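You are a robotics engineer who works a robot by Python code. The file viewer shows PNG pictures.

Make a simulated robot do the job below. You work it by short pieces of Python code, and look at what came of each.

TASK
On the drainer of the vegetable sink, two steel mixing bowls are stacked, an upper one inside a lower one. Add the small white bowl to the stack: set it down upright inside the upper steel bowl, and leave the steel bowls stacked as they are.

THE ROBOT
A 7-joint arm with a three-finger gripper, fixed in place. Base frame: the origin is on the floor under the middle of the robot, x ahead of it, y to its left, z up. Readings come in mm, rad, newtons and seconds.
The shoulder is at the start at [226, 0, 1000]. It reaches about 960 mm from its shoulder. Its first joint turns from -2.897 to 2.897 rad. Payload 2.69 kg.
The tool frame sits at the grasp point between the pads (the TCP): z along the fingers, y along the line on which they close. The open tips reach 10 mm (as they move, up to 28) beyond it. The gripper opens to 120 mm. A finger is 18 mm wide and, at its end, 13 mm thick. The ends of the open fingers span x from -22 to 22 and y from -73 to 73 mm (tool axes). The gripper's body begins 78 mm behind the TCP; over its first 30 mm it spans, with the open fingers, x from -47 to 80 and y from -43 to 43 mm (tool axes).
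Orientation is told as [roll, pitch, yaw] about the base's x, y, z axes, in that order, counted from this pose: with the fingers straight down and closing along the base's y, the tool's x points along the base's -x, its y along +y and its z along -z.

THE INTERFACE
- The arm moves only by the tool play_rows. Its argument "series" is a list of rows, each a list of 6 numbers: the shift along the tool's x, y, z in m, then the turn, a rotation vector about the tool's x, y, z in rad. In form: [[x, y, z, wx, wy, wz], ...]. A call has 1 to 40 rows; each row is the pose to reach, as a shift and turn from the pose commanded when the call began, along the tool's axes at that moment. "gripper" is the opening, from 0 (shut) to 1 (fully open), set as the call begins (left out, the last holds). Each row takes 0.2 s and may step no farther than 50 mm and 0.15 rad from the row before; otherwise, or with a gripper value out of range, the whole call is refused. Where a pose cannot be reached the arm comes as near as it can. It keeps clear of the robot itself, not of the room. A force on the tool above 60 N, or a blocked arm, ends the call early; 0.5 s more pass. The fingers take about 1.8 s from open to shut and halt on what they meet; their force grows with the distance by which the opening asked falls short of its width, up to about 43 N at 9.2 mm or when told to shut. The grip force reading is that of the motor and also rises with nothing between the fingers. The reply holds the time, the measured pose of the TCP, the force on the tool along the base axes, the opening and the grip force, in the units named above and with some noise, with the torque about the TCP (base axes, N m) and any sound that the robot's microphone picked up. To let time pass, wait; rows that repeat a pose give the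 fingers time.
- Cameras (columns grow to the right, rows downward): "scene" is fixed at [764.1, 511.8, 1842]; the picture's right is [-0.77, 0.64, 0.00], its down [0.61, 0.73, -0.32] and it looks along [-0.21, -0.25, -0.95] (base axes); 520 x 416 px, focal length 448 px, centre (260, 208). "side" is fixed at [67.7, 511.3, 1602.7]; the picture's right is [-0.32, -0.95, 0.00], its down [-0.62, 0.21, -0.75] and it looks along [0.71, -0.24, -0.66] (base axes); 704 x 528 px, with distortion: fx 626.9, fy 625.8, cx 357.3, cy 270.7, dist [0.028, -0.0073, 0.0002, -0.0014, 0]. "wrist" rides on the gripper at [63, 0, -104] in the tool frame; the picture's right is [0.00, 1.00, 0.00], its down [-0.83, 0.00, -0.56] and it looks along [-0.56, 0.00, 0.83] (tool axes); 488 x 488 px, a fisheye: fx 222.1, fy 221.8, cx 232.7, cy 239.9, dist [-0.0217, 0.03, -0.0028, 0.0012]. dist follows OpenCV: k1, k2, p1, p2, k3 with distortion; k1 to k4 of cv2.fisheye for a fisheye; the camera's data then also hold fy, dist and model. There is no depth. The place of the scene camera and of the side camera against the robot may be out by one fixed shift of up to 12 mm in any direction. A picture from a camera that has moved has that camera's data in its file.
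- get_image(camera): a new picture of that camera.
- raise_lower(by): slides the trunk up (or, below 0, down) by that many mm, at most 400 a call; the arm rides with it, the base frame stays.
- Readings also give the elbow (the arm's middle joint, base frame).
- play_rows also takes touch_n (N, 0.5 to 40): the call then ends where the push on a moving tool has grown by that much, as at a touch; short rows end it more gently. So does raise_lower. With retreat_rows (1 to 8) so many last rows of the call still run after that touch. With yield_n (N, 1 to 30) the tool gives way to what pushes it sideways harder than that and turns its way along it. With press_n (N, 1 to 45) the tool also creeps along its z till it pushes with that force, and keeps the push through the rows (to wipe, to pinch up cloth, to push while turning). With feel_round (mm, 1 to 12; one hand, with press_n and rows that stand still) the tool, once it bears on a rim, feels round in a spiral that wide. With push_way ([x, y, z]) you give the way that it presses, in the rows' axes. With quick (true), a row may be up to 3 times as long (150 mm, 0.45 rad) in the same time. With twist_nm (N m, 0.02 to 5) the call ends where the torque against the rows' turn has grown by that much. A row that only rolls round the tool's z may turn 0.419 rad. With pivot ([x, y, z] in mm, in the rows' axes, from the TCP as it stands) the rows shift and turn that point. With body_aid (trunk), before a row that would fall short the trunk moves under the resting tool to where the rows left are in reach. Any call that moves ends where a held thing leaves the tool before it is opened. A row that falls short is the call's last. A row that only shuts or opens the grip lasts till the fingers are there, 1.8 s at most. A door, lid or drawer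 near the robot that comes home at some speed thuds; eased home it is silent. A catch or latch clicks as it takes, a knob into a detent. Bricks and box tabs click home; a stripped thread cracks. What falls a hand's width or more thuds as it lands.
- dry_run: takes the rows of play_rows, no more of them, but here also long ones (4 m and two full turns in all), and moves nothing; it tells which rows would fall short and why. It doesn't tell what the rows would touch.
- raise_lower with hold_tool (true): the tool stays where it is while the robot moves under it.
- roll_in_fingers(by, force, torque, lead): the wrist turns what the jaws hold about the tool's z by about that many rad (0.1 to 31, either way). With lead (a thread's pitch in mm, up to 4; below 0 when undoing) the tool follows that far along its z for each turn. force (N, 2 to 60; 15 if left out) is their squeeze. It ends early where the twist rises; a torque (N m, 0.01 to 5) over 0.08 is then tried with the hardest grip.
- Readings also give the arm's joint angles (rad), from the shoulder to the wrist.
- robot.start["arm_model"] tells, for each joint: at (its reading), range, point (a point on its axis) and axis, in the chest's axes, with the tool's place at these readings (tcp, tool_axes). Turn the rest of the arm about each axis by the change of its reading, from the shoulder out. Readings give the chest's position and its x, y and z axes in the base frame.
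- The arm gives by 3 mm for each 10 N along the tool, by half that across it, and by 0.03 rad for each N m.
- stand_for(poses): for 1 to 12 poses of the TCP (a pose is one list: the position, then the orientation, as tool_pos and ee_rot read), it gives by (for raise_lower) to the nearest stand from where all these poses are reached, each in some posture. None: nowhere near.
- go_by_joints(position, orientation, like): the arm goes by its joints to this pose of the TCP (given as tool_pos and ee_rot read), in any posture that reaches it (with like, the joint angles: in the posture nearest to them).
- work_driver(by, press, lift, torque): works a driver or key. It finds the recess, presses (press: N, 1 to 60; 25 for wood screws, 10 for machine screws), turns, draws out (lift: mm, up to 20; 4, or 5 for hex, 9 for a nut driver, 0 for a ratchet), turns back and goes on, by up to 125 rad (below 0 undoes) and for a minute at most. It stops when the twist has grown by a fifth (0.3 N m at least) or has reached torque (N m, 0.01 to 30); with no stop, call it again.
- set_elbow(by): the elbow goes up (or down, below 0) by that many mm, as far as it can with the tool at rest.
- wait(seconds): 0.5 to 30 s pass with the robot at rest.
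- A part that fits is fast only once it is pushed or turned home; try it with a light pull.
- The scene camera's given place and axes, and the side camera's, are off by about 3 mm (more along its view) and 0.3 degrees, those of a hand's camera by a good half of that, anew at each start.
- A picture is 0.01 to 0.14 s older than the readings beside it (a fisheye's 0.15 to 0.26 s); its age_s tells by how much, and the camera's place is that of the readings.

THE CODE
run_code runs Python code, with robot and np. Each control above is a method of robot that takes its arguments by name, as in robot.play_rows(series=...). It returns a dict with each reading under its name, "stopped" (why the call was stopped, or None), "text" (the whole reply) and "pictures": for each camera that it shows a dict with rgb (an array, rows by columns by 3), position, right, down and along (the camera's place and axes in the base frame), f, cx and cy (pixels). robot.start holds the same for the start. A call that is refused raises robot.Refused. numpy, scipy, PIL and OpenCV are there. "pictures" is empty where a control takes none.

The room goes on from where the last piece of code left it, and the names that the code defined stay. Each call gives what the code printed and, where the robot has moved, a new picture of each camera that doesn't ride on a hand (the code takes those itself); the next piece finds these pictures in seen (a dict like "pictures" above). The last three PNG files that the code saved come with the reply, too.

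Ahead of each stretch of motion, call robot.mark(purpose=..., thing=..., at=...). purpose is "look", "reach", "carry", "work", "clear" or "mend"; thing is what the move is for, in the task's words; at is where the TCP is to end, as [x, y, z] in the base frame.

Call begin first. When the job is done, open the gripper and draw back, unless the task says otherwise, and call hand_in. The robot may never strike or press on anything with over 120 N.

Request:
begin()

```text
The code runs in /workdir/runs/start0.
clock: 0.0
tool_pos: [438.1, 237.4, 1161.5]
ee_rot: [0.005, 0.002, 0.0]
force: [-0.1, -0.6, -0.6]
wrist_torque: [-0.02, 0.0, 0.03]
grip_width: 119.6
grip_force: 0.0
joint angles: [0.346, 2.161, -0.838, 1.778, -0.754, 2.011, -1.281]
elbow: [504.4, -74.8, 1219.0]
trunk travel left (down, up): [-577.0, 37.0]
chest position: [126.6, -0.0, 999.5]
chest axes: [[1.0, 0.0, 0.0], [0.0, 1.0, 0.0], [0.0, 0.0, 1.0]]
at 0 s; pictures: scene, side
```

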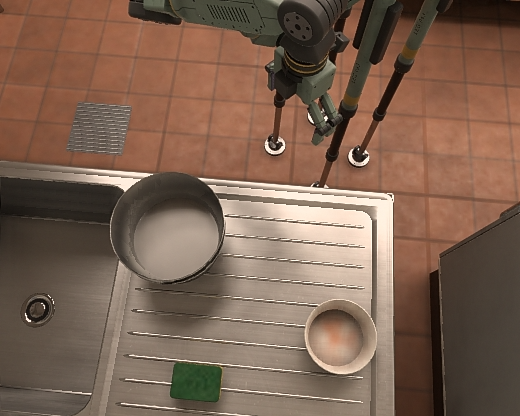

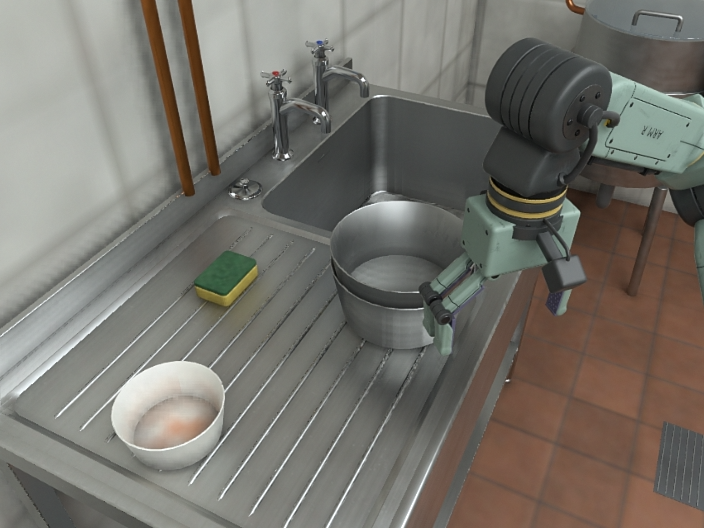

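```python
import numpy as np, cv2
from PIL import Image
s=robot.start
print(s.keys())
for k,v in s['pictures'].items():
    print(k,{a:(b if a!='rgb' else b.shape) for a,b in v.items()})
print(s['arm_model'])
w=robot.get_image(camera='wrist')
print(w['text'])
print({a:(b if a!='rgb' else b.shape) for a,b in w['pictures']['wrist'].items()})
Image.fromarray(s['pictures']['scene']['rgb']).resize((1560,1248),Image.LANCZOS).save('scene.png')
Image.fromarray(s['pictures']['side']['rgb']).resize((1408,1056),Image.LANCZOS).save('side.png')
Image.fromarray(w['pictures']['wrist']['rgb']).resize((976,976),Image.LANCZOS).save('wrist.png')
```

```text
dict_keys(['stopped', 'text', 'clock', 'tool_pos', 'ee_rot', 'force', 'wrist_torque', 'grip_width', 'grip_force', 'joint angles', 'elbow', 'trunk travel left (down, up)', 'chest position', 'chest axes', 'pictures', 'arm_model'])
scene {'position': array([ 764.1,  511.8, 1842. ]), 'right': array([-0.7665,  0.6422,  0.    ]), 'down': array([ 0.6082,  0.7259, -0.3212]), 'along': array([-0.2063, -0.2462, -0.947 ]), 'f': 448.5, 'cx': 260.0, 'cy': 208.0, 'age_s': 0.112, 'rgb': (416, 520, 3)}
wrist {'position': array([ 374.2,  234.7, 1267. ]), 'right': array([-0.0045,  1.    ,  0.0051]), 'down': array([0.8312, 0.0009, 0.5559]), 'along': array([ 0.5558,  0.0067, -0.8312]), 'f': 222.1, 'cx': 232.7, 'cy': 239.9, 'fy': 221.8, 'dist': array([-0.0217,  0.03  , -0.0028,  0.0012]), 'model': 'fisheye', 'age_s': 0.212, 'rgb': (488, 488, 3)}
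side {'position': array([  67.7,  511.3, 1602.7]), 'right': array([-0.3192, -0.9477,  0.    ]), 'down': array([-0.6221,  0.2095, -0.7544]), 'along': array([ 0.7149, -0.2408, -0.6564]), 'f': 626.9, 'cx': 357.3, 'cy': 270.7, 'fy': 625.8, 'dist': array([ 0.028 , -0.0073,  0.0002, -0.0014,  0.    ]), 'model': 'radial', 'age_s': 0.086, 'rgb': (528, 704, 3)}
{'at': [0.34505, 2.16002, -0.83828, 1.77849, -0.75433, 2.00992, -1.28177], 'range': [[-2.86234, 2.86234], [-1.15192, 2.16421], [-2.56563, 2.56563], [0.03491, 2.56563], [-2.86234, 2.86234], [-2.00713, 2.00713], [-3.00197, 3.00197]], 'point': [[100.0, 0.0, 100.0], [100.0, 0.0, 0.0], [184.5, -30.4, 60.0], [378.2, -72.1, 219.7], [374.8, 23.9, 292.4], [311.8, 235.8, 397.5], [311.7, 236.1, 327.5]], 'axis': [[0.0, 0.0, -1.0], [-0.3382, -0.9411, 0.0], [0.7824, -0.2812, 0.5557], [-0.615, -0.4896, 0.6181], [-0.2574, 0.8656, 0.4295], [-0.9586, -0.2849, -0.0003], [-0.0011, 0.0047, -1.0]], 'slides': [False, False, False, False, False, False, False], 'tcp': [311.6, 236.9, 162.1], 'tool_axes': [[-1.0, 0.0002, 0.0011], [0.0002, 1.0, 0.0047], [-0.0011, 0.0047, -1.0]]}
taken
{'position': array([ 374.2,  234.7, 1267. ]), 'right': array([-0.0045,  1.    ,  0.0051]), 'down': array([0.8312, 0.0009, 0.5559]), 'along': array([ 0.5558,  0.0067, -0.8312]), 'f': 222.1, 'cx': 232.7, 'cy': 239.9, 'fy': 221.8, 'dist': array([-0.0217,  0.03  , -0.0028,  0.0012]), 'model': 'fisheye', 'age_s': 0.212, 'rgb': (488, 488, 3)}
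at 0 s; pictures: scene.png, side.png, wrist.png
```

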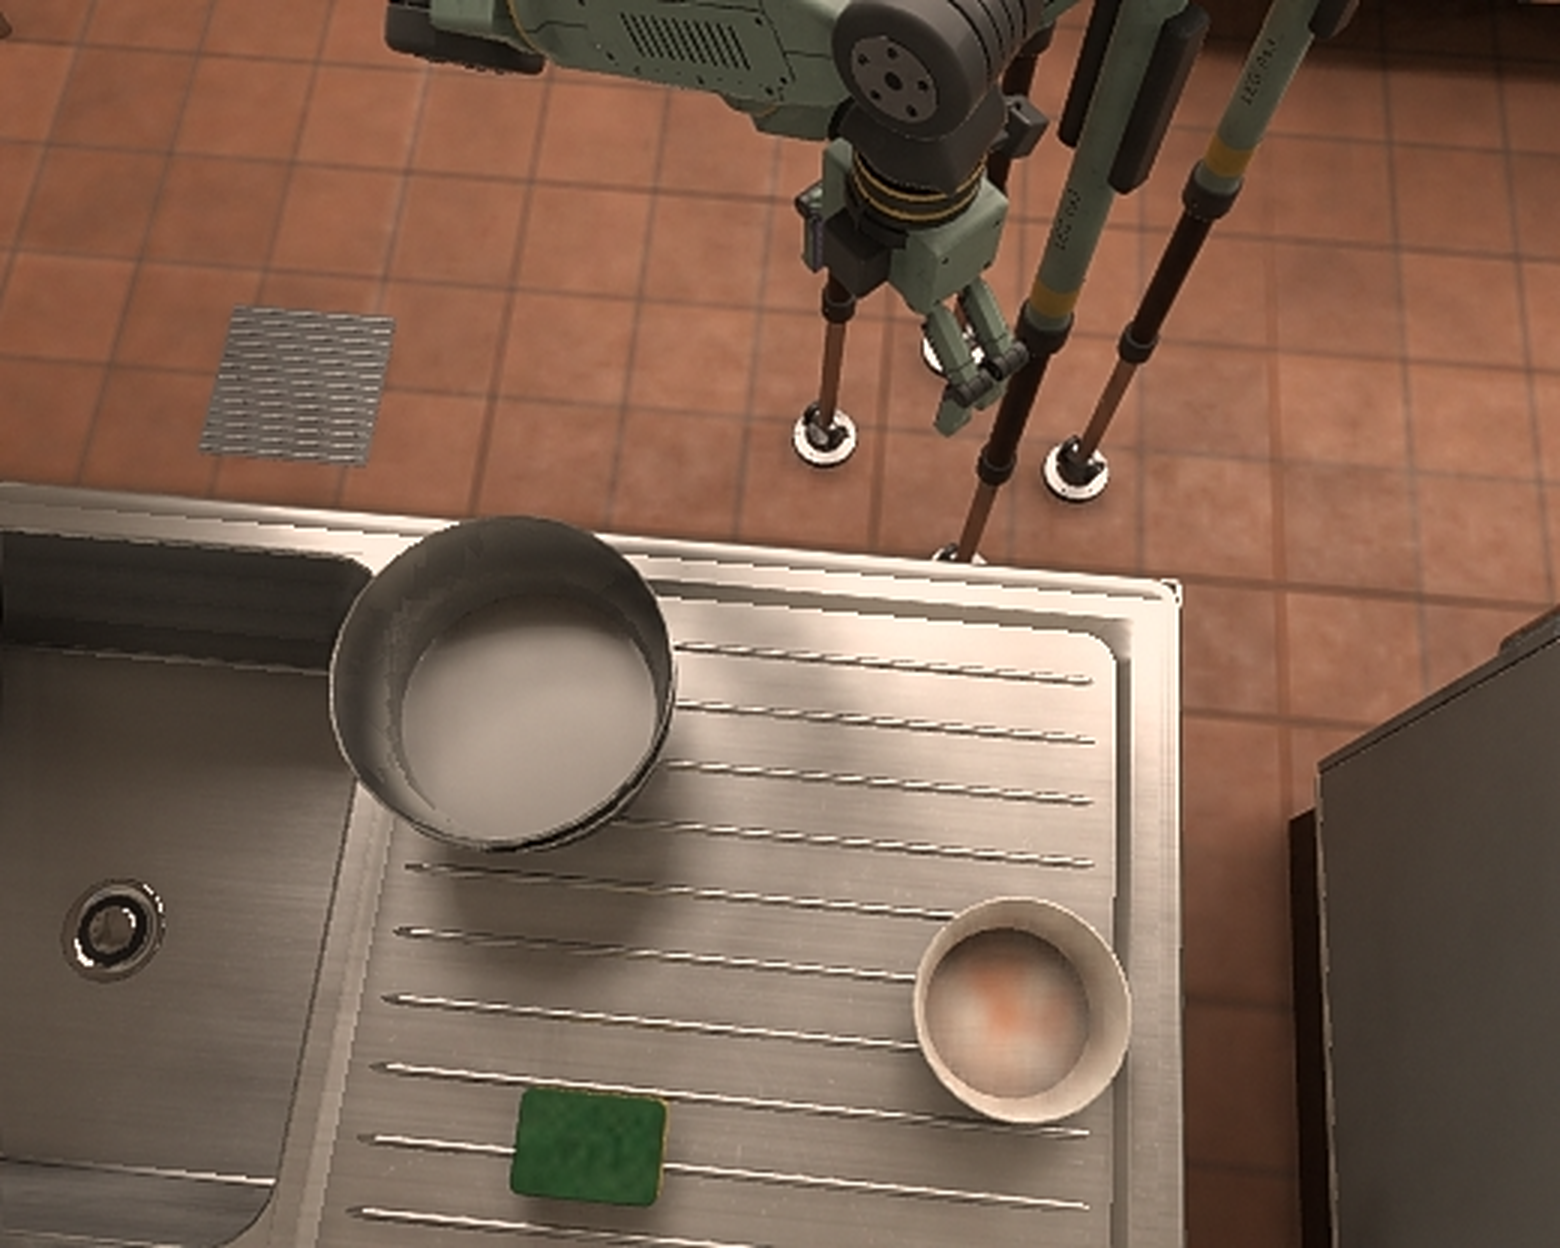

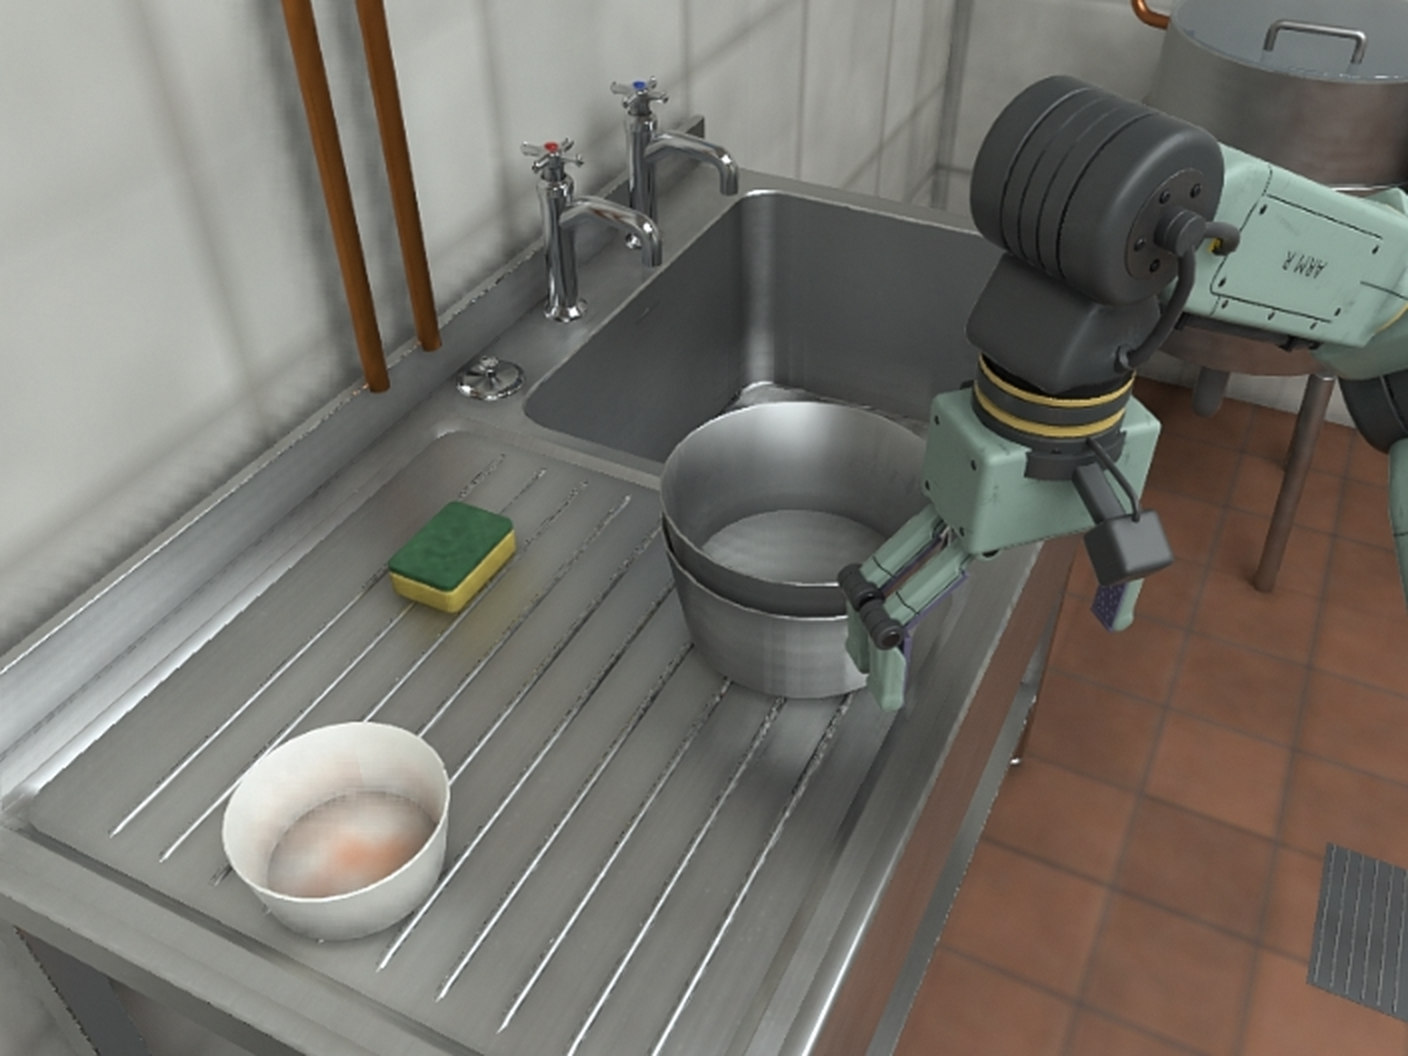

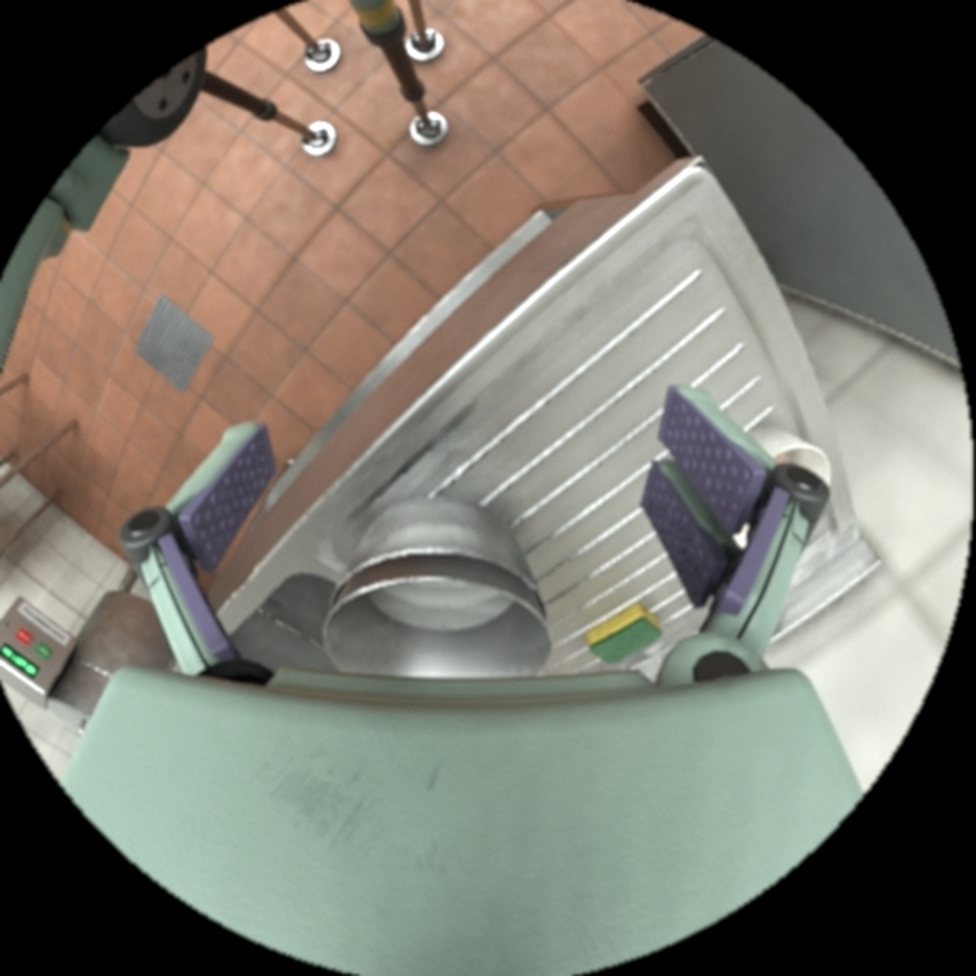

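```python
P0=dict(s['pictures'])
def proj(c,X):
    X=np.atleast_2d(np.array(X,float))-c['position']
    x=X@c['right'];y=X@c['down'];z=X@c['along']
    fy=c.get('fy',c['f']);m=c.get('model')
    if m=='fisheye':
        r=np.hypot(x,y);th=np.arctan2(r,z);k=c['dist']
        td=th*(1+k[0]*th**2+k[1]*th**4+k[2]*th**6+k[3]*th**8)
        a=x/r*td;b=y/r*td
    else:
        a=x/z;b=y/z
        if m is not None:
            k1,k2,p1,p2,k3=c['dist'];r2=a*a+b*b;q=1+k1*r2+k2*r2**2+k3*r2**3
            a,b=a*q+2*p1*a*b+p2*(r2+2*a*a), b*q+p1*(r2+2*b*b)+2*p2*a*b
    return np.stack([c['f']*a+c['cx'],fy*b+c['cy']],1)
def ray(c,uv):
    uv=np.atleast_2d(np.array(uv,float));fy=c.get('fy',c['f']);m=c.get('model')
    K=np.array([[c['f'],0,c['cx']],[0,fy,c['cy']],[0,0,1]])
    if m=='fisheye':
        a=(uv[:,0]-c['cx'])/c['f'];b=(uv[:,1]-c['cy'])/fy;td=np.hypot(a,b);th=td.copy();k=c['dist']
        for i in range(30): th=td/(1+k[0]*th**2+k[1]*th**4+k[2]*th**6+k[3]*th**8)
        d=np.stack([a/td*np.sin(th),b/td*np.sin(th),np.cos(th)],1)
    else:
        n=cv2.undistortPoints(uv[:,None,:],K,np.array(c['dist']) if m else None)[:,0]
        d=np.c_[n,np.ones(len(n))]
    D=d@np.array([c['right'],c['down'],c['along']])
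    return D/np.linalg.norm(D,axis=1)[:,None]
def atz(c,uv,z):
    D=ray(c,uv);return c['position']+D*((z-c['position'][2])/D[:,2])[:,None]
def tri(obs):
    A=np.zeros((3,3));b=np.zeros(3)
    for c,uv in obs:
        d=ray(c,uv)[0];M=np.eye(3)-np.outer(d,d);A+=M;b+=M@c['position']
    X=np.linalg.solve(A,b)
    return X,[np.round(proj(c,X)[0]-uv,1) for c,uv in obs]
def crop(c,box,sc,name,pts=(),grid=10):
    x0,y0,x1,y1=box
    im=cv2.resize(np.ascontiguousarray(c['rgb'][y0:y1,x0:x1]),None,fx=sc,fy=sc,interpolation=cv2.INTER_CUBIC)
    if grid:
        for x in range((x0//grid+1)*grid,x1,grid):
            X=int((x-x0+.5)*sc);cv2.line(im,(X,0),(X,8),(255,255,0),1);cv2.putText(im,str(x),(X-12,20),0,0.4,(255,255,0),1)
        for y in range((y0//grid+1)*grid,y1,grid):
            Y=int((y-y0+.5)*sc);cv2.line(im,(0,Y),(8,Y),(255,255,0),1);cv2.putText(im,str(y),(10,Y+4),0,0.4,(255,255,0),1)
    for p,col in pts:
        for u,v in p: cv2.circle(im,(int(round((u-x0+.5)*sc-.5)),int(round((v-y0+.5)*sc-.5))),2,col,-1)
    Image.fromarray(im).save(name)
crop(P0['scene'],(290,285,390,385),10,'a.png')
crop(P0['side'],(100,345,240,485),8,'b.png')
crop(P0['side'],(315,190,485,360),6,'c.png')
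```

```text
at 0 s; pictures: a.png, b.png, c.png
```

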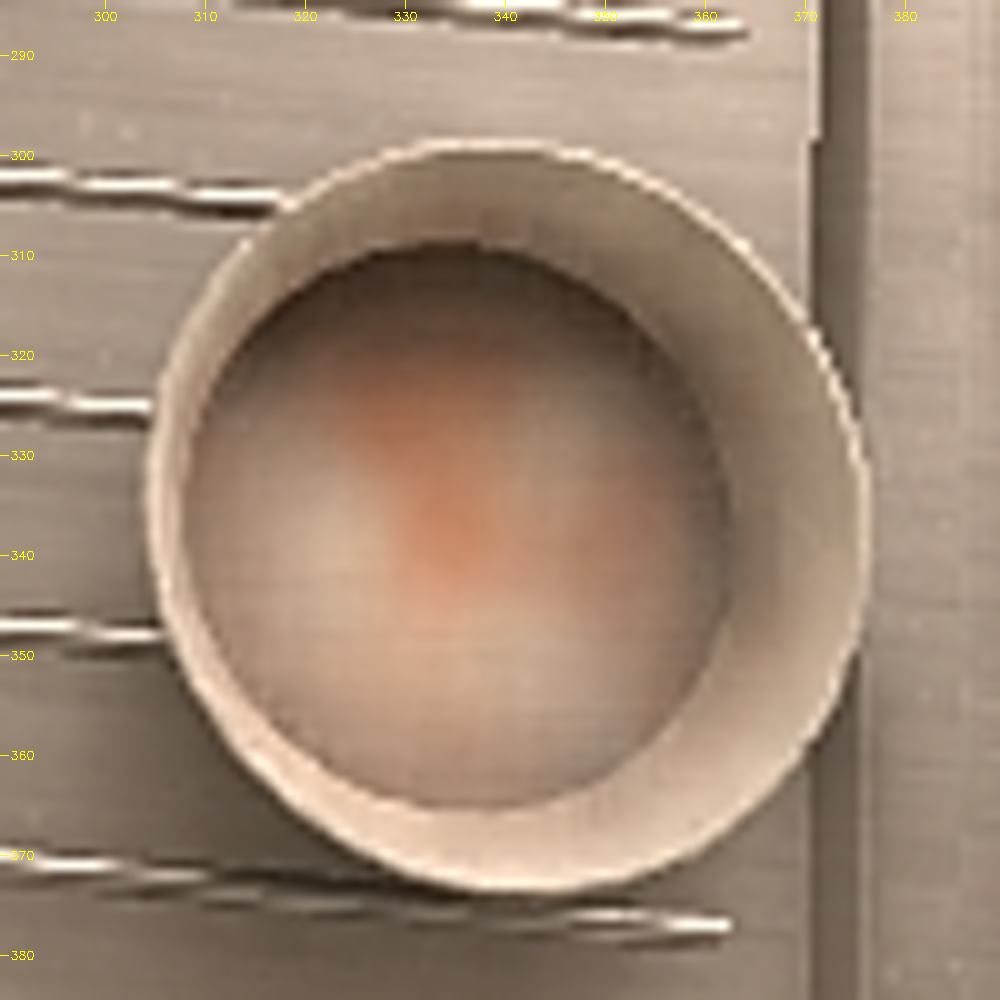

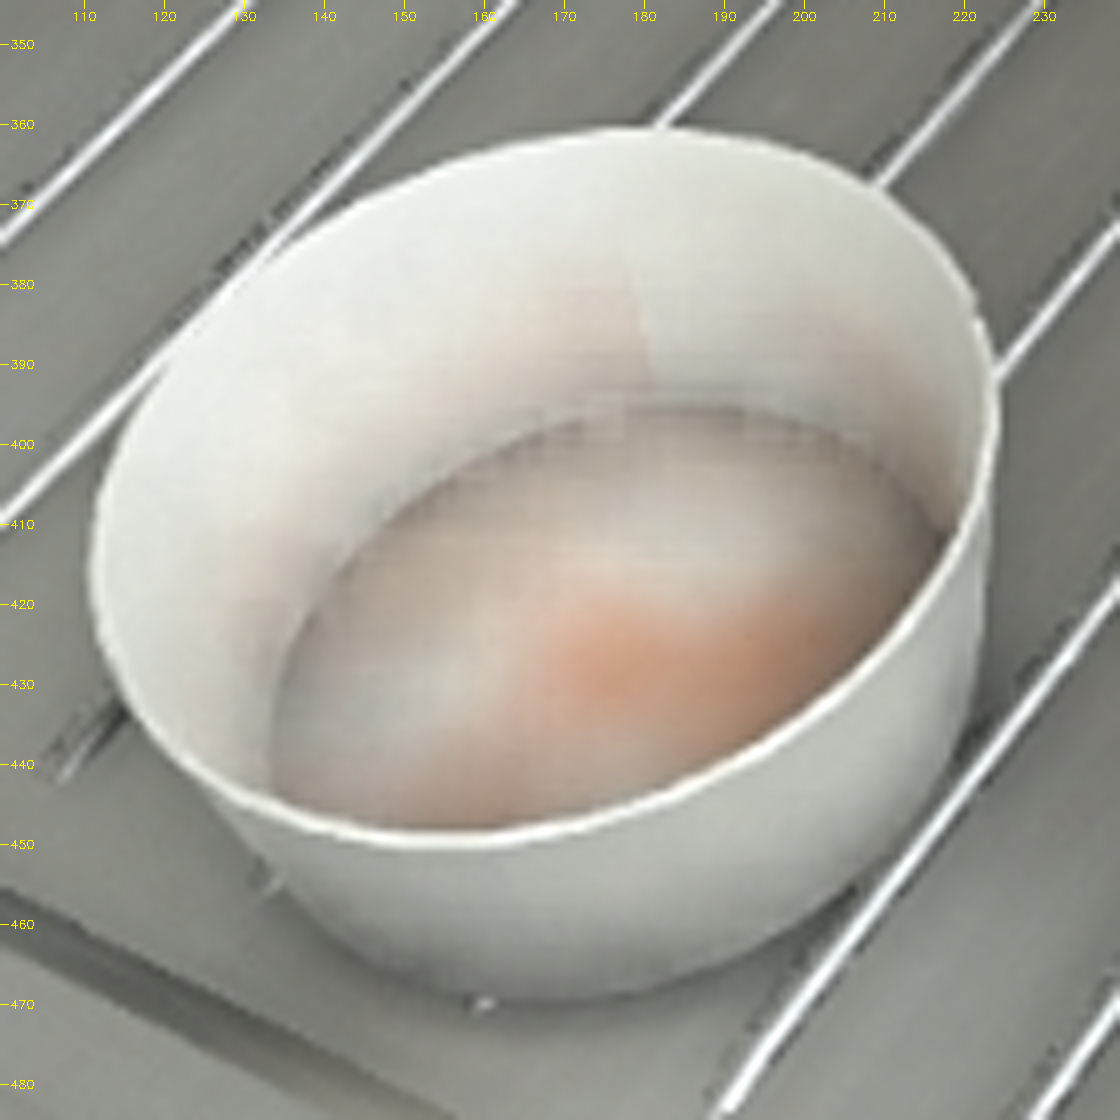

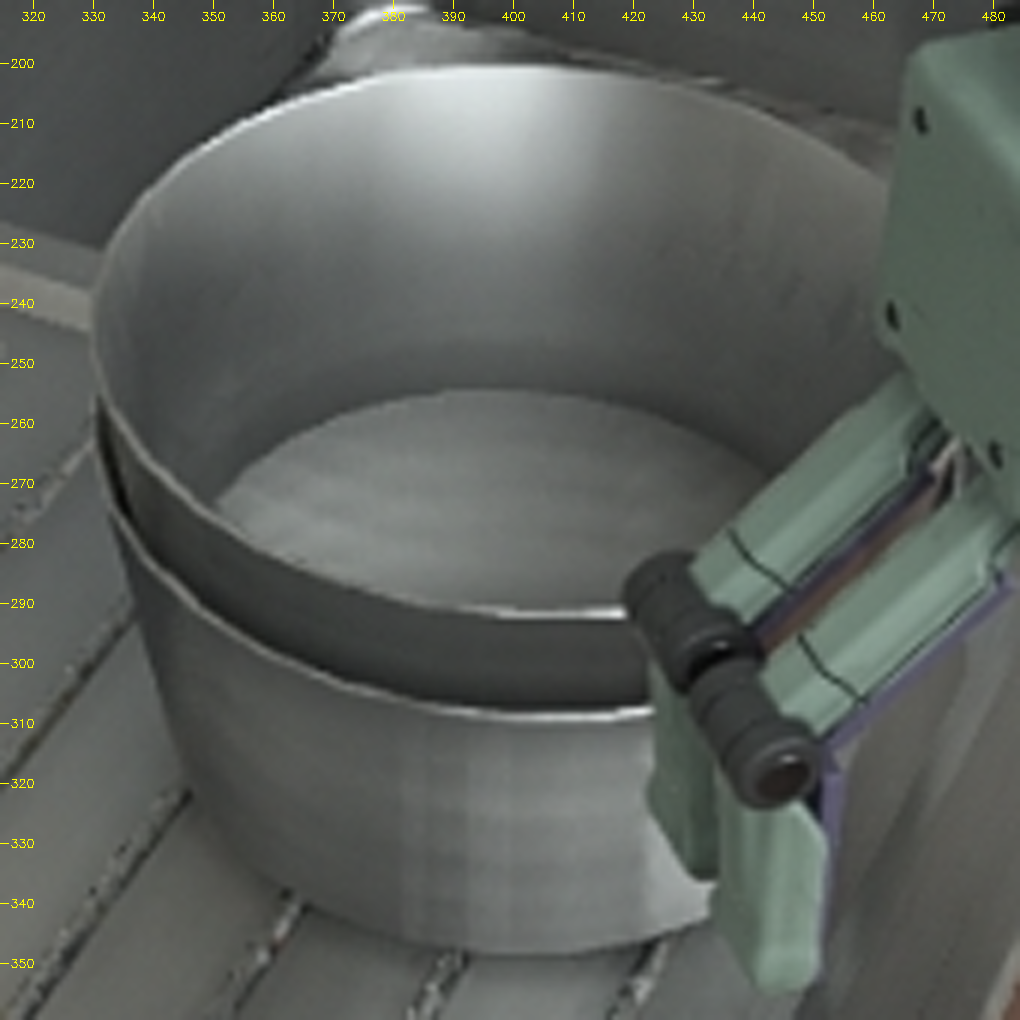

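```python
crop(P0['scene'],(100,160,240,300),8,'a.png')
crop(P0['wrist'],(150,235,290,350),8,'b.png')
crop(P0['scene'],(255,30,365,160),8,'c.png')
```

```text
at 0 s; pictures: a.png, b.png, c.png
```

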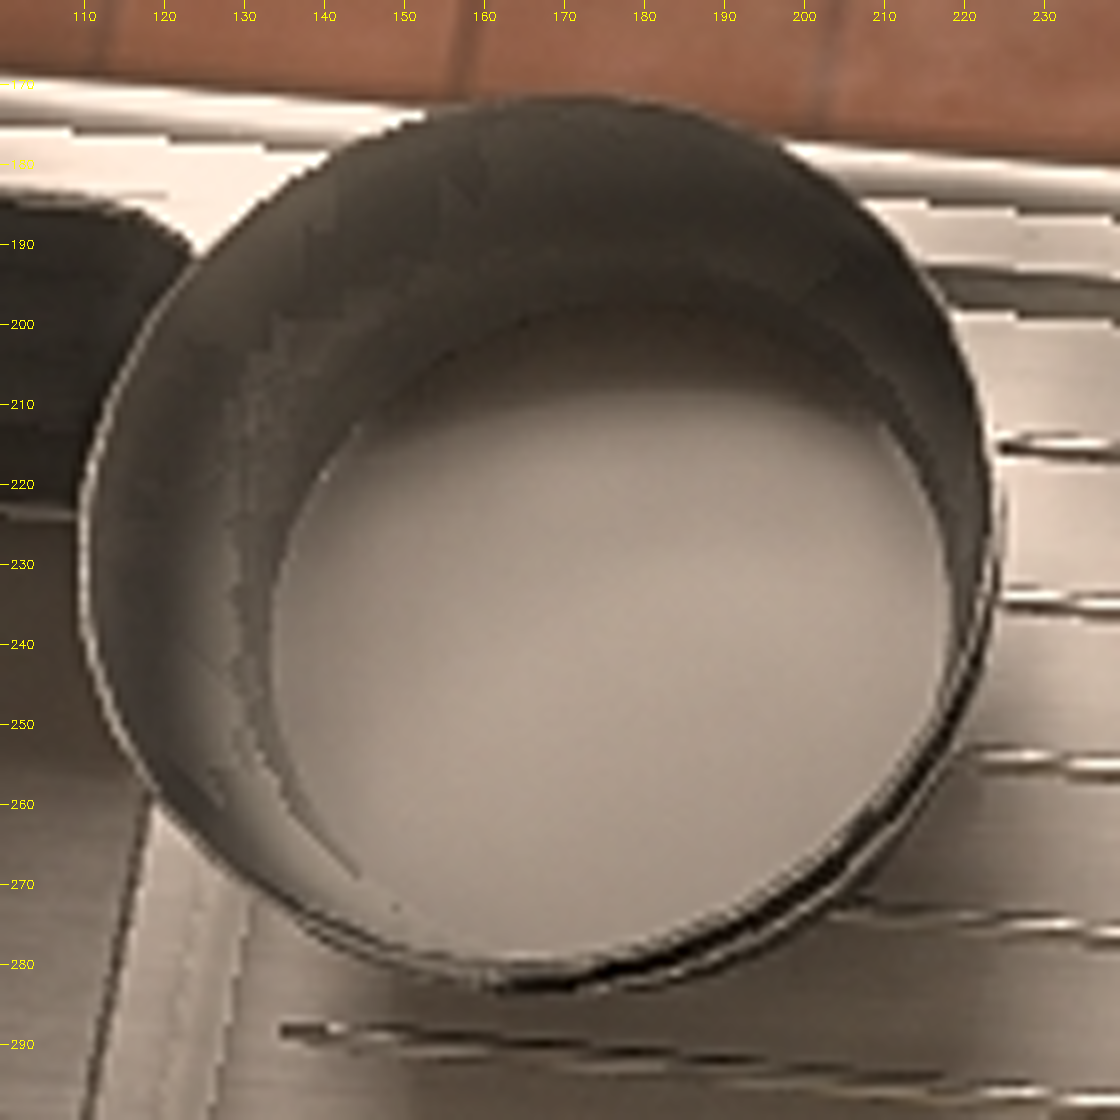

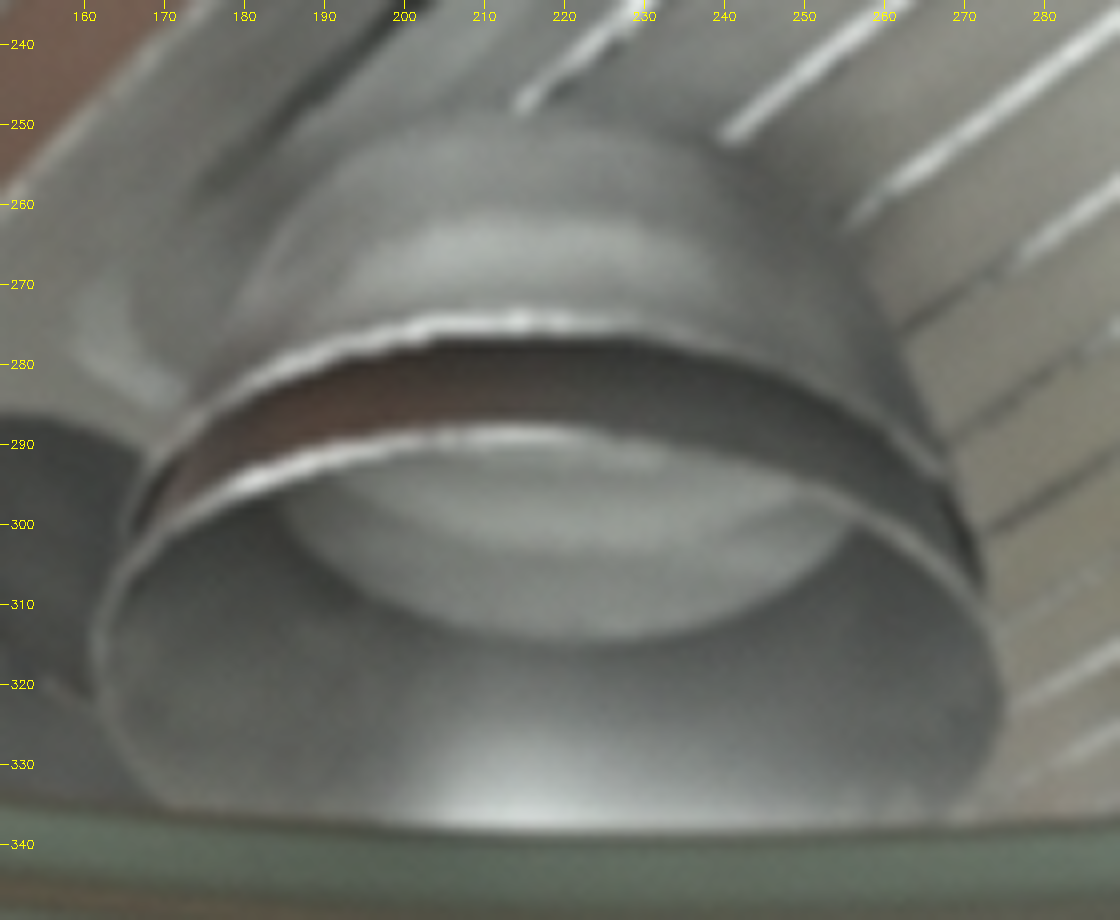

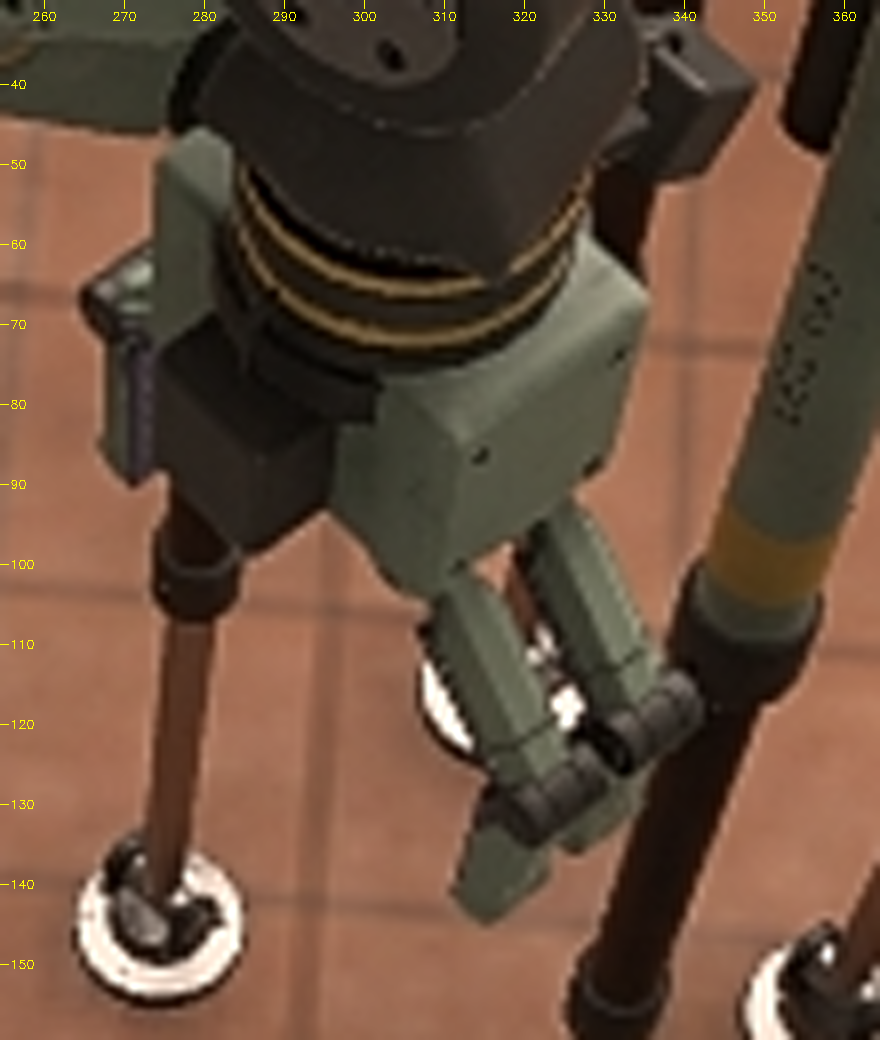

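```python
from scipy.optimize import least_squares
def px(pts,x0,y0,sc): return (np.array(pts,float)+.5)/sc-.5+[x0,y0]
def circ(p,n=720):
    t=np.linspace(0,2*np.pi,n,endpoint=False);return np.c_[p[0]+p[3]*np.cos(t),p[1]+p[3]*np.sin(t),np.full(n,p[2])]
def cres(c,uv,p):
    Q=proj(c,circ(p));out=[]
    for q in uv:
        i=np.argmin(((Q-q)**2).sum(1));t=Q[(i+1)%len(Q)]-Q[i-1];t/=np.linalg.norm(t)
        d=q-Q[i];out.append(t[0]*d[1]-t[1]*d[0])
    return np.array(out)
def fit(obs,p0):
    r=least_squares(lambda p:np.concatenate([cres(c,uv,p) for c,uv in obs]),p0,diff_step=1e-4)
    return r.x.round(1),[round(float(np.sqrt((cres(c,uv,r.x)**2).mean())),2) for c,uv in obs]
sc_,sd_,wr_=P0['scene'],P0['side'],P0['wrist']
wr_sc=px([(490,144),(600,160),(700,212),(800,320),(850,430),(867,530),(850,650),(790,770),(690,858),(540,887),(400,862),(280,785),(190,670),(150,500),(175,365),(245,245),(350,175)],290,285,10)
wr_sd=px([(650,131),(780,146),(880,192),(960,285),(993,400),(970,520),(890,650),(760,755),(620,816),(450,840),(300,820),(190,765),(115,675),(93,570),(120,445),(200,325),(330,220),(480,156)],100,345,8)
wf_sc=px([(450,242),(560,265),(660,345),(720,460),(730,560),(690,700),(600,782),(480,810),(350,780),(240,690),(185,520),(215,385),(310,280)],290,285,10)
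wf_sd=px([(680,405),(800,420),(900,475),(540,428),(420,495),(320,600),(275,700),(270,770)],100,345,8)
ur_sc=px([(580,95),(700,111),(800,157),(900,245),(965,360),(990,490),(978,610),(920,750),(830,850),(720,920),(540,965),(400,950),(270,893),(160,795),(100,670),(84,540),(110,400),(200,260),(320,163),(430,115)],100,160,8)
ur_sd=px([(480,68),(600,72),(720,96),(840,150),(380,77),(280,105),(180,168),(110,255),(93,340),(120,425),(200,510),(310,570),(430,603),(540,613),(610,612)],315,190,6)
ur_wr=px([(520,435),(400,443),(250,482),(160,535),(105,610),(105,710),(150,790),(650,447),(800,488),(900,540),(980,620),(1003,700),(980,785)],150,235,8)
lr_sd=px([(130,535),(210,615),(320,678),(440,708),(540,716),(630,712)],315,190,6)
lr_wr=px([(520,321),(400,333),(280,370),(190,425),(135,500),(650,330),(780,372),(880,430),(940,475)],150,235,8)
lr_sc=px([(1003,520),(990,650),(935,775),(850,885),(740,955),(610,990),(450,984),(330,940)],100,160,8)
uf_sc=px([(630,303),(750,320),(860,400),(925,500),(950,620),(500,330),(390,395),(315,490),(273,630),(290,770),(355,873)],100,160,8)
uf_sd=px([(500,388),(600,397),(700,430),(765,470),(400,397),(300,435),(220,495)],315,190,6)
uf_wr=px([(580,643),(700,628),(790,585),(850,530),(450,625),(350,580),(285,520)],150,235,8)
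print('white rim',fit([(sc_,wr_sc),(sd_,wr_sd)],[600,600,900,75]))
print('white floor',fit([(sc_,wf_sc),(sd_,wf_sd)],[600,600,850,60]))
print('upper rim',fit([(sc_,ur_sc),(sd_,ur_sd)],[750,200,950,110]))
print('upper rim +w',fit([(sc_,ur_sc),(sd_,ur_sd),(wr_,ur_wr)],[750,200,950,110]))
print('lower rim',fit([(sc_,lr_sc),(sd_,lr_sd)],[750,200,950,110]))
print('lower rim+w',fit([(sc_,lr_sc),(sd_,lr_sd),(wr_,lr_wr)],[750,200,950,110]))
print('upper floor',fit([(sc_,uf_sc),(sd_,uf_sd)],[750,200,900,90]))
print('upper floor+w',fit([(sc_,uf_sc),(sd_,uf_sd),(wr_,uf_wr)],[750,200,900,90]))
# rib ends
for a,b,c in [((1090,862),(440,997),(757,378)),((1091,800),(501,1030),(741,344))]:
    a=px([a],0,0,3)[0];b=px([b],0,0,2)[0];c=px([c],0,0,2)[0]
    print(tri([(sc_,a),(sd_,b)]),tri([(sc_,a),(sd_,b),(wr_,c)]))
```

```text
white rim (array([616.2, 580. , 945.8,  69.5]), [1.35, 0.89])
white floor (array([616.4, 578.9, 887.9,  56.5]), [1.04, 1.12])
upper rim (array([ 741.7,  209.5, 1019.7,  109.3]), [0.77, 0.84])
upper rim +w (array([ 741.6,  209.5, 1020.5,  109.3]), [0.74, 0.96, 0.95])
lower rim (array([742.7, 212.8, 983.3, 105.6]), [0.37, 0.38])
lower rim+w (array([742.5, 209.2, 985.7, 109.1]), [0.5, 0.82, 0.67])
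upper floor (array([743.1, 209.4, 920.8,  90.5]), [0.42, 0.35])
upper floor+w (array([743.1, 209.8, 922. ,  90.3]), [0.41, 0.52, 0.55])
(array([501.07534935, 541.55231736, 883.01146146]), [array([0.6, 0.7]), array([ 1.6, -0.4])]) (array([500.00454838, 542.17502036, 885.62601925]), [array([1.5, 0.4]), array([ 0.9, -0.6]), array([-0.8,  0.4])])
(array([468.9133362 , 510.13840888, 881.27817051]), [array([0.7, 0.7]), array([ 1.7, -0.5])]) (array([467.24422286, 511.01015833, 884.20239664]), [array([1.8, 0.3]), array([ 1. , -0.3]), array([-1.1,  0.9])])
at 0 s; pictures: none, as the robot has not moved
```

```python
# wall profile from the side camera's silhouette, with the centre as that camera sees it
r=least_squares(lambda p:cres(sd_,wr_sd,[p[0],p[1],946,p[2]]),[616,580,70],diff_step=1e-4);print(r.x,np.abs(r.fun).max())
cx,cy=r.x[:2]
r2=least_squares(lambda p:cres(sc_,wr_sc,[p[0],p[1],946,p[2]]),[616,580,70],diff_step=1e-4);print(r2.x,np.abs(r2.fun).max())
sil=px([(205,795),(240,845),(270,882),(300,918),(340,950),(400,980),(470,996),(540,999),(620,992),(700,972),(780,938),(850,890),(910,825),(950,760),(975,690),(985,600),(990,530)],100,345,8)
for z in range(880,950,6):
    X=atz(sd_,sil,z);rr=np.hypot(X[:,0]-cx,X[:,1]-cy);print(z,rr.min().round(1),rr.round(0))
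from scipy.spatial.transform import Rotation as Rot, Slerp
R0=np.diag([-1.,1,-1])
def Rof(rpy): return Rot.from_euler('xyz',rpy).as_matrix()@R0
def rows(p0,Rc,ps,Rs): return [list(map(float,np.r_[Rc.T@(np.array(p)-p0)/1000,Rot.from_matrix(Rc.T@R).as_rotvec()])) for p,R in zip(ps,Rs)]
p0=np.array(s['tool_pos']);Rc=Rof(s['ee_rot'])
for yaw in [0,-0.4,-0.8,0.4]:
    R=Rof([0.16,0,yaw]);u=np.array([-np.sin(yaw),np.cos(yaw),0])
    g=np.array([616,580,936])-68*u;pl=np.array([742,209.5,973])-56*u
    ps=[g-R[:,2]*80,g,g+[0,0,175],pl+[0,0,140],pl,pl+[0,0,150]]
    print(yaw,robot.dry_run(series=rows(p0,Rc,ps,[R]*6))['text'])
```

```text
[616.18005703 581.4638894   69.62605233] 0.3958182387436591
[616.37552374 576.5194581   68.99234924] 0.7843717734005753
880 55.2 [68. 63. 61. 60. 59. 58. 56. 55. 55. 55. 56. 57. 57. 57. 58. 60. 65.]
886 59.0 [67. 63. 61. 61. 60. 60. 59. 59. 59. 60. 60. 60. 60. 59. 59. 60. 64.]
892 60.8 [66. 63. 62. 62. 62. 63. 63. 63. 63. 64. 64. 64. 63. 62. 61. 61. 64.]
898 61.6 [65. 63. 63. 64. 64. 66. 66. 66. 67. 68. 68. 68. 66. 65. 63. 62. 64.]
904 62.8 [65. 64. 64. 65. 67. 69. 70. 70. 71. 72. 72. 72. 70. 68. 65. 63. 64.]
910 64.1 [65. 65. 66. 68. 69. 72. 73. 74. 75. 76. 76. 76. 74. 71. 68. 64. 64.]
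916 64.9 [65. 66. 67. 70. 72. 75. 77. 78. 79. 80. 81. 80. 77. 74. 71. 66. 65.]
922 65.9 [66. 67. 69. 72. 75. 78. 80. 82. 83. 84. 85. 84. 81. 78. 73. 68. 66.]
928 66.9 [67. 69. 72. 75. 78. 82. 84. 86. 88. 88. 89. 88. 85. 81. 76. 70. 67.]
934 68.3 [68. 71. 74. 78. 81. 85. 88. 90. 92. 93. 93. 92. 88. 84. 80. 73. 69.]
940 69.9 [70. 74. 77. 81. 85. 89. 92. 94. 96. 97. 97. 96. 92. 88. 83. 75. 71.]
946 71.9 [ 72.  76.  80.  84.  88.  92.  96.  98. 100. 101. 101. 100.  96.  92.
  86.  78.  73.]
0 every row is in reach
-0.4 every row is in reach
-0.8 every row is in reach
0.4 would fall short: row 3 (row 3: the arm is stretched; short by 21.0 mm and 0.0 rad; another posture of the arm reaches the last pose; with body_aid the robot looks for a place from which the rows are in reach)
at 0 s; pictures: scene, side
```

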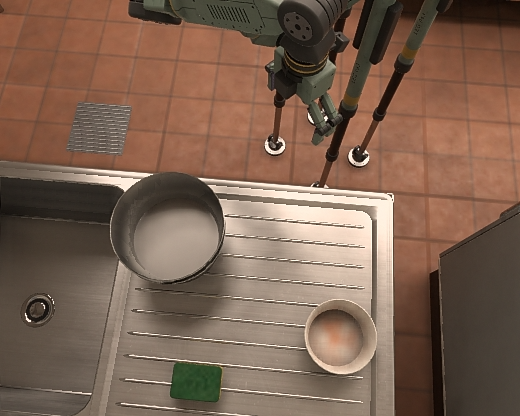

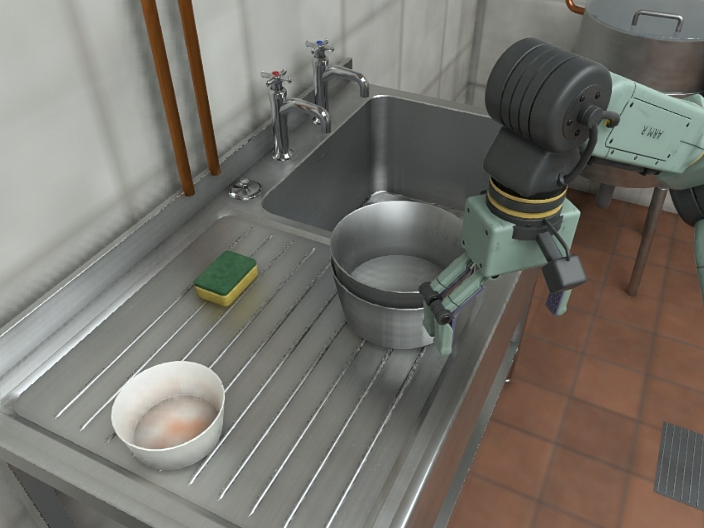

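```python
def bez(P,n=400):
    from math import comb
    P=np.array(P,float);t=np.linspace(0,1,n)[:,None];k=len(P)-1
    return sum(comb(k,i)*t**i*(1-t)**(k-i)*P[i] for i in range(k+1))
def timed(path,vmax=40,ramp=3):
    L=np.r_[0,np.cumsum(np.linalg.norm(np.diff(path,axis=0),axis=1))]
    n=2
    while True:
        v=np.minimum(1,np.minimum(np.arange(n)+.6,np.arange(n)[::-1]+.6)/ramp)
        if v.sum()*vmax>=L[-1]: break
        n+=1
    f=np.cumsum(v)/v.sum()
    return np.stack([np.interp(f*L[-1],L,path[:,i]) for i in range(3)],1),f
cmd_p=p0.copy();cmd_R=Rc.copy()
def plan(path,R1=None,vmax=40,ramp=3):
    R1=cmd_R if R1 is None else R1
    ps,f=timed(path,vmax,ramp)
    Rs=Slerp([0,1],Rot.from_matrix([cmd_R,R1]))(np.clip(f,0,1)).as_matrix()
    return rows(cmd_p,cmd_R,ps,Rs),ps[-1],R1
def go(path,R1=None,vmax=40,ramp=3,**k):
    global cmd_p,cmd_R
    se,p,R=plan(path,R1,vmax,ramp)
    o=robot.play_rows(series=se,**k);print(len(se),'rows');print(o['text'])
    if o['stopped']: cmd_p=np.array(o['tool_pos']);cmd_R=Rof(o['ee_rot'])
    else: cmd_p=p;cmd_R=R
    return o
yaw=-0.5;Rg=Rof([0.17,0,yaw]);u=np.array([-np.sin(yaw),np.cos(yaw),0])
g=np.array([616.2,579.5,936])-65.5*u
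pre=g-Rg[:,2]*75
path=bez([cmd_p,cmd_p+[60,120,0],pre-Rg[:,2]*100,pre])
d=robot.dry_run(series=plan(path,Rg)[0])['text'];print(d,pre,g)
if 'every row' in d:
    robot.mark(purpose='reach',thing='small white bowl',at=[float(x) for x in g])
    o=go(path,Rg,gripper=0.4)
    import time;time.sleep(0.3)
    W1=robot.get_image(camera='wrist')['pictures']['wrist']
    crop(W1,(0,0,488,488),2,'a.png',pts=[(proj(W1,circ([616.2,579.5,946,69.5],60)),(255,0,0)),(proj(W1,circ([616.2,579.5,888,56.5],40)),(0,0,255))],grid=50)
```

```text
every row is in reach [ 578.71435181  510.88298125 1009.91885752] [584.79762722 522.0183422  936.        ]
12 rows
clock: 2.9
tool_pos: [577.7, 510.7, 1010.4]
ee_rot: [0.172, -0.002, -0.502]
force: [0.5, 1.0, -0.2]
wrist_torque: [-0.05, -0.02, 0.03]
grip_width: 47.5
grip_force: 0.1
joint angles: [-0.288, 1.993, -1.473, 1.23, -1.283, 1.646, -1.07]
elbow: [529.8, 126.5, 1152.3]
joints allow a turn about the tool's z of: [4.014, -1.92]
trunk travel left (down, up): [-577.0, 37.0]
chest position: [126.5, -0.1, 999.8]
chest axes: [[1.0, 0.0, 0.0002], [0.0, 1.0, 0.0001], [-0.0002, -0.0001, 1.0]]
at 3 s; pictures: scene, side, a.png
```

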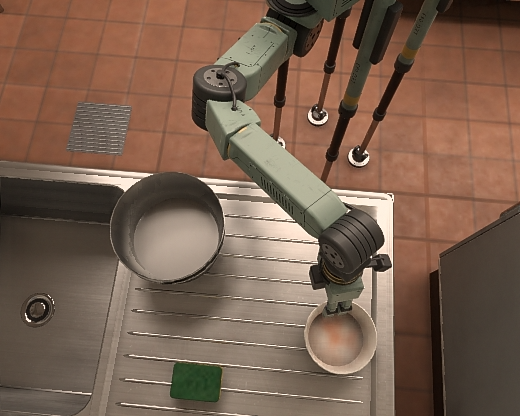

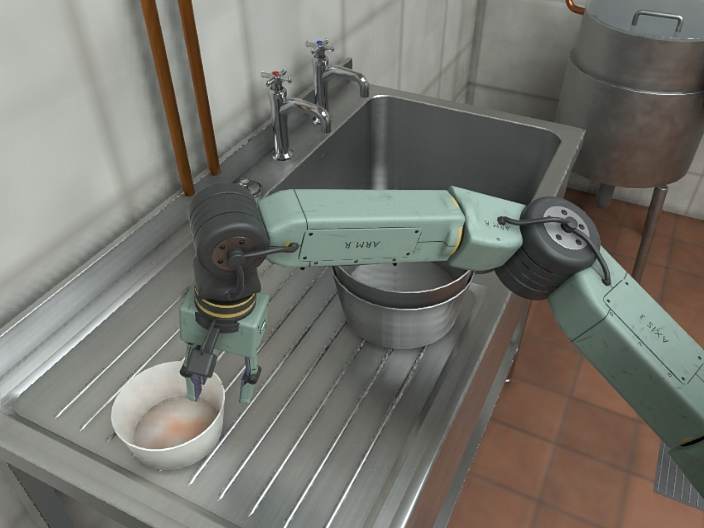

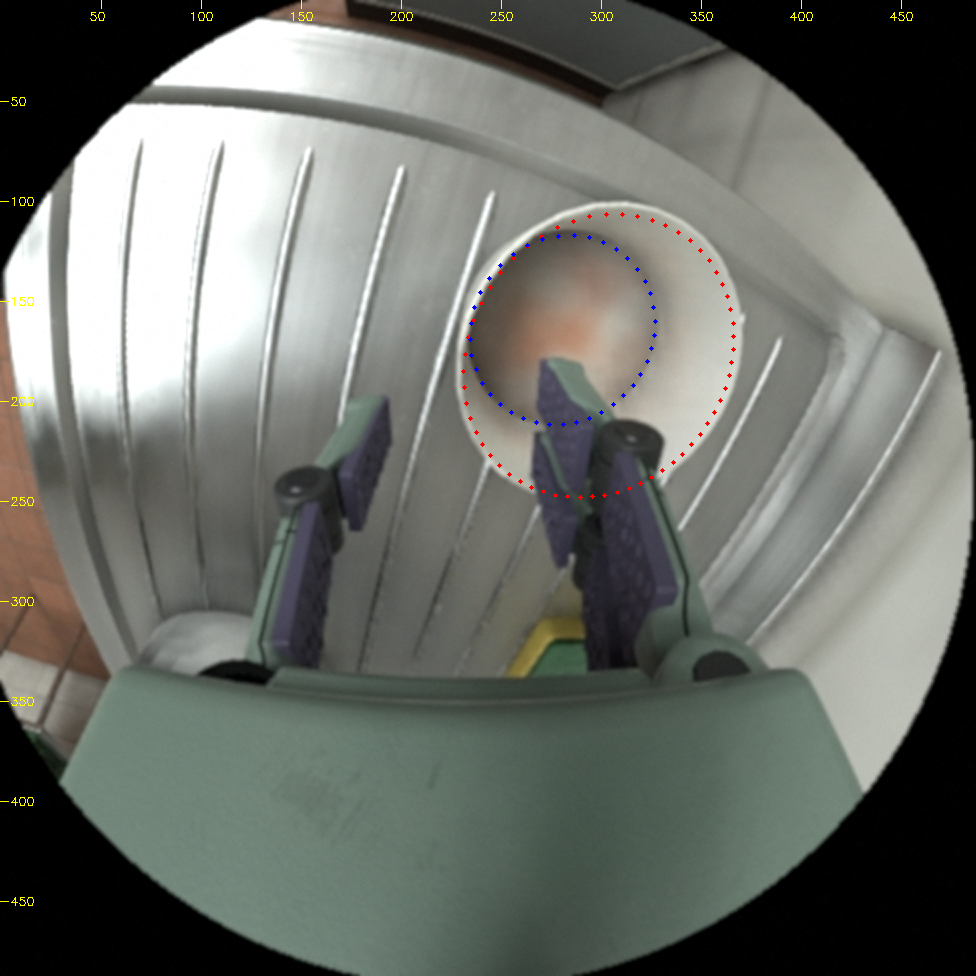

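```python
crop(W1,(215,90,385,260),6,'a.png')
crop(W1,(40,55,270,125),6,'b.png')
crop(P0['side'],(40,395,320,528),5,'c.png')
P1=dict(seen)
```

```text
at 3 s; pictures: a.png, b.png, c.png
```

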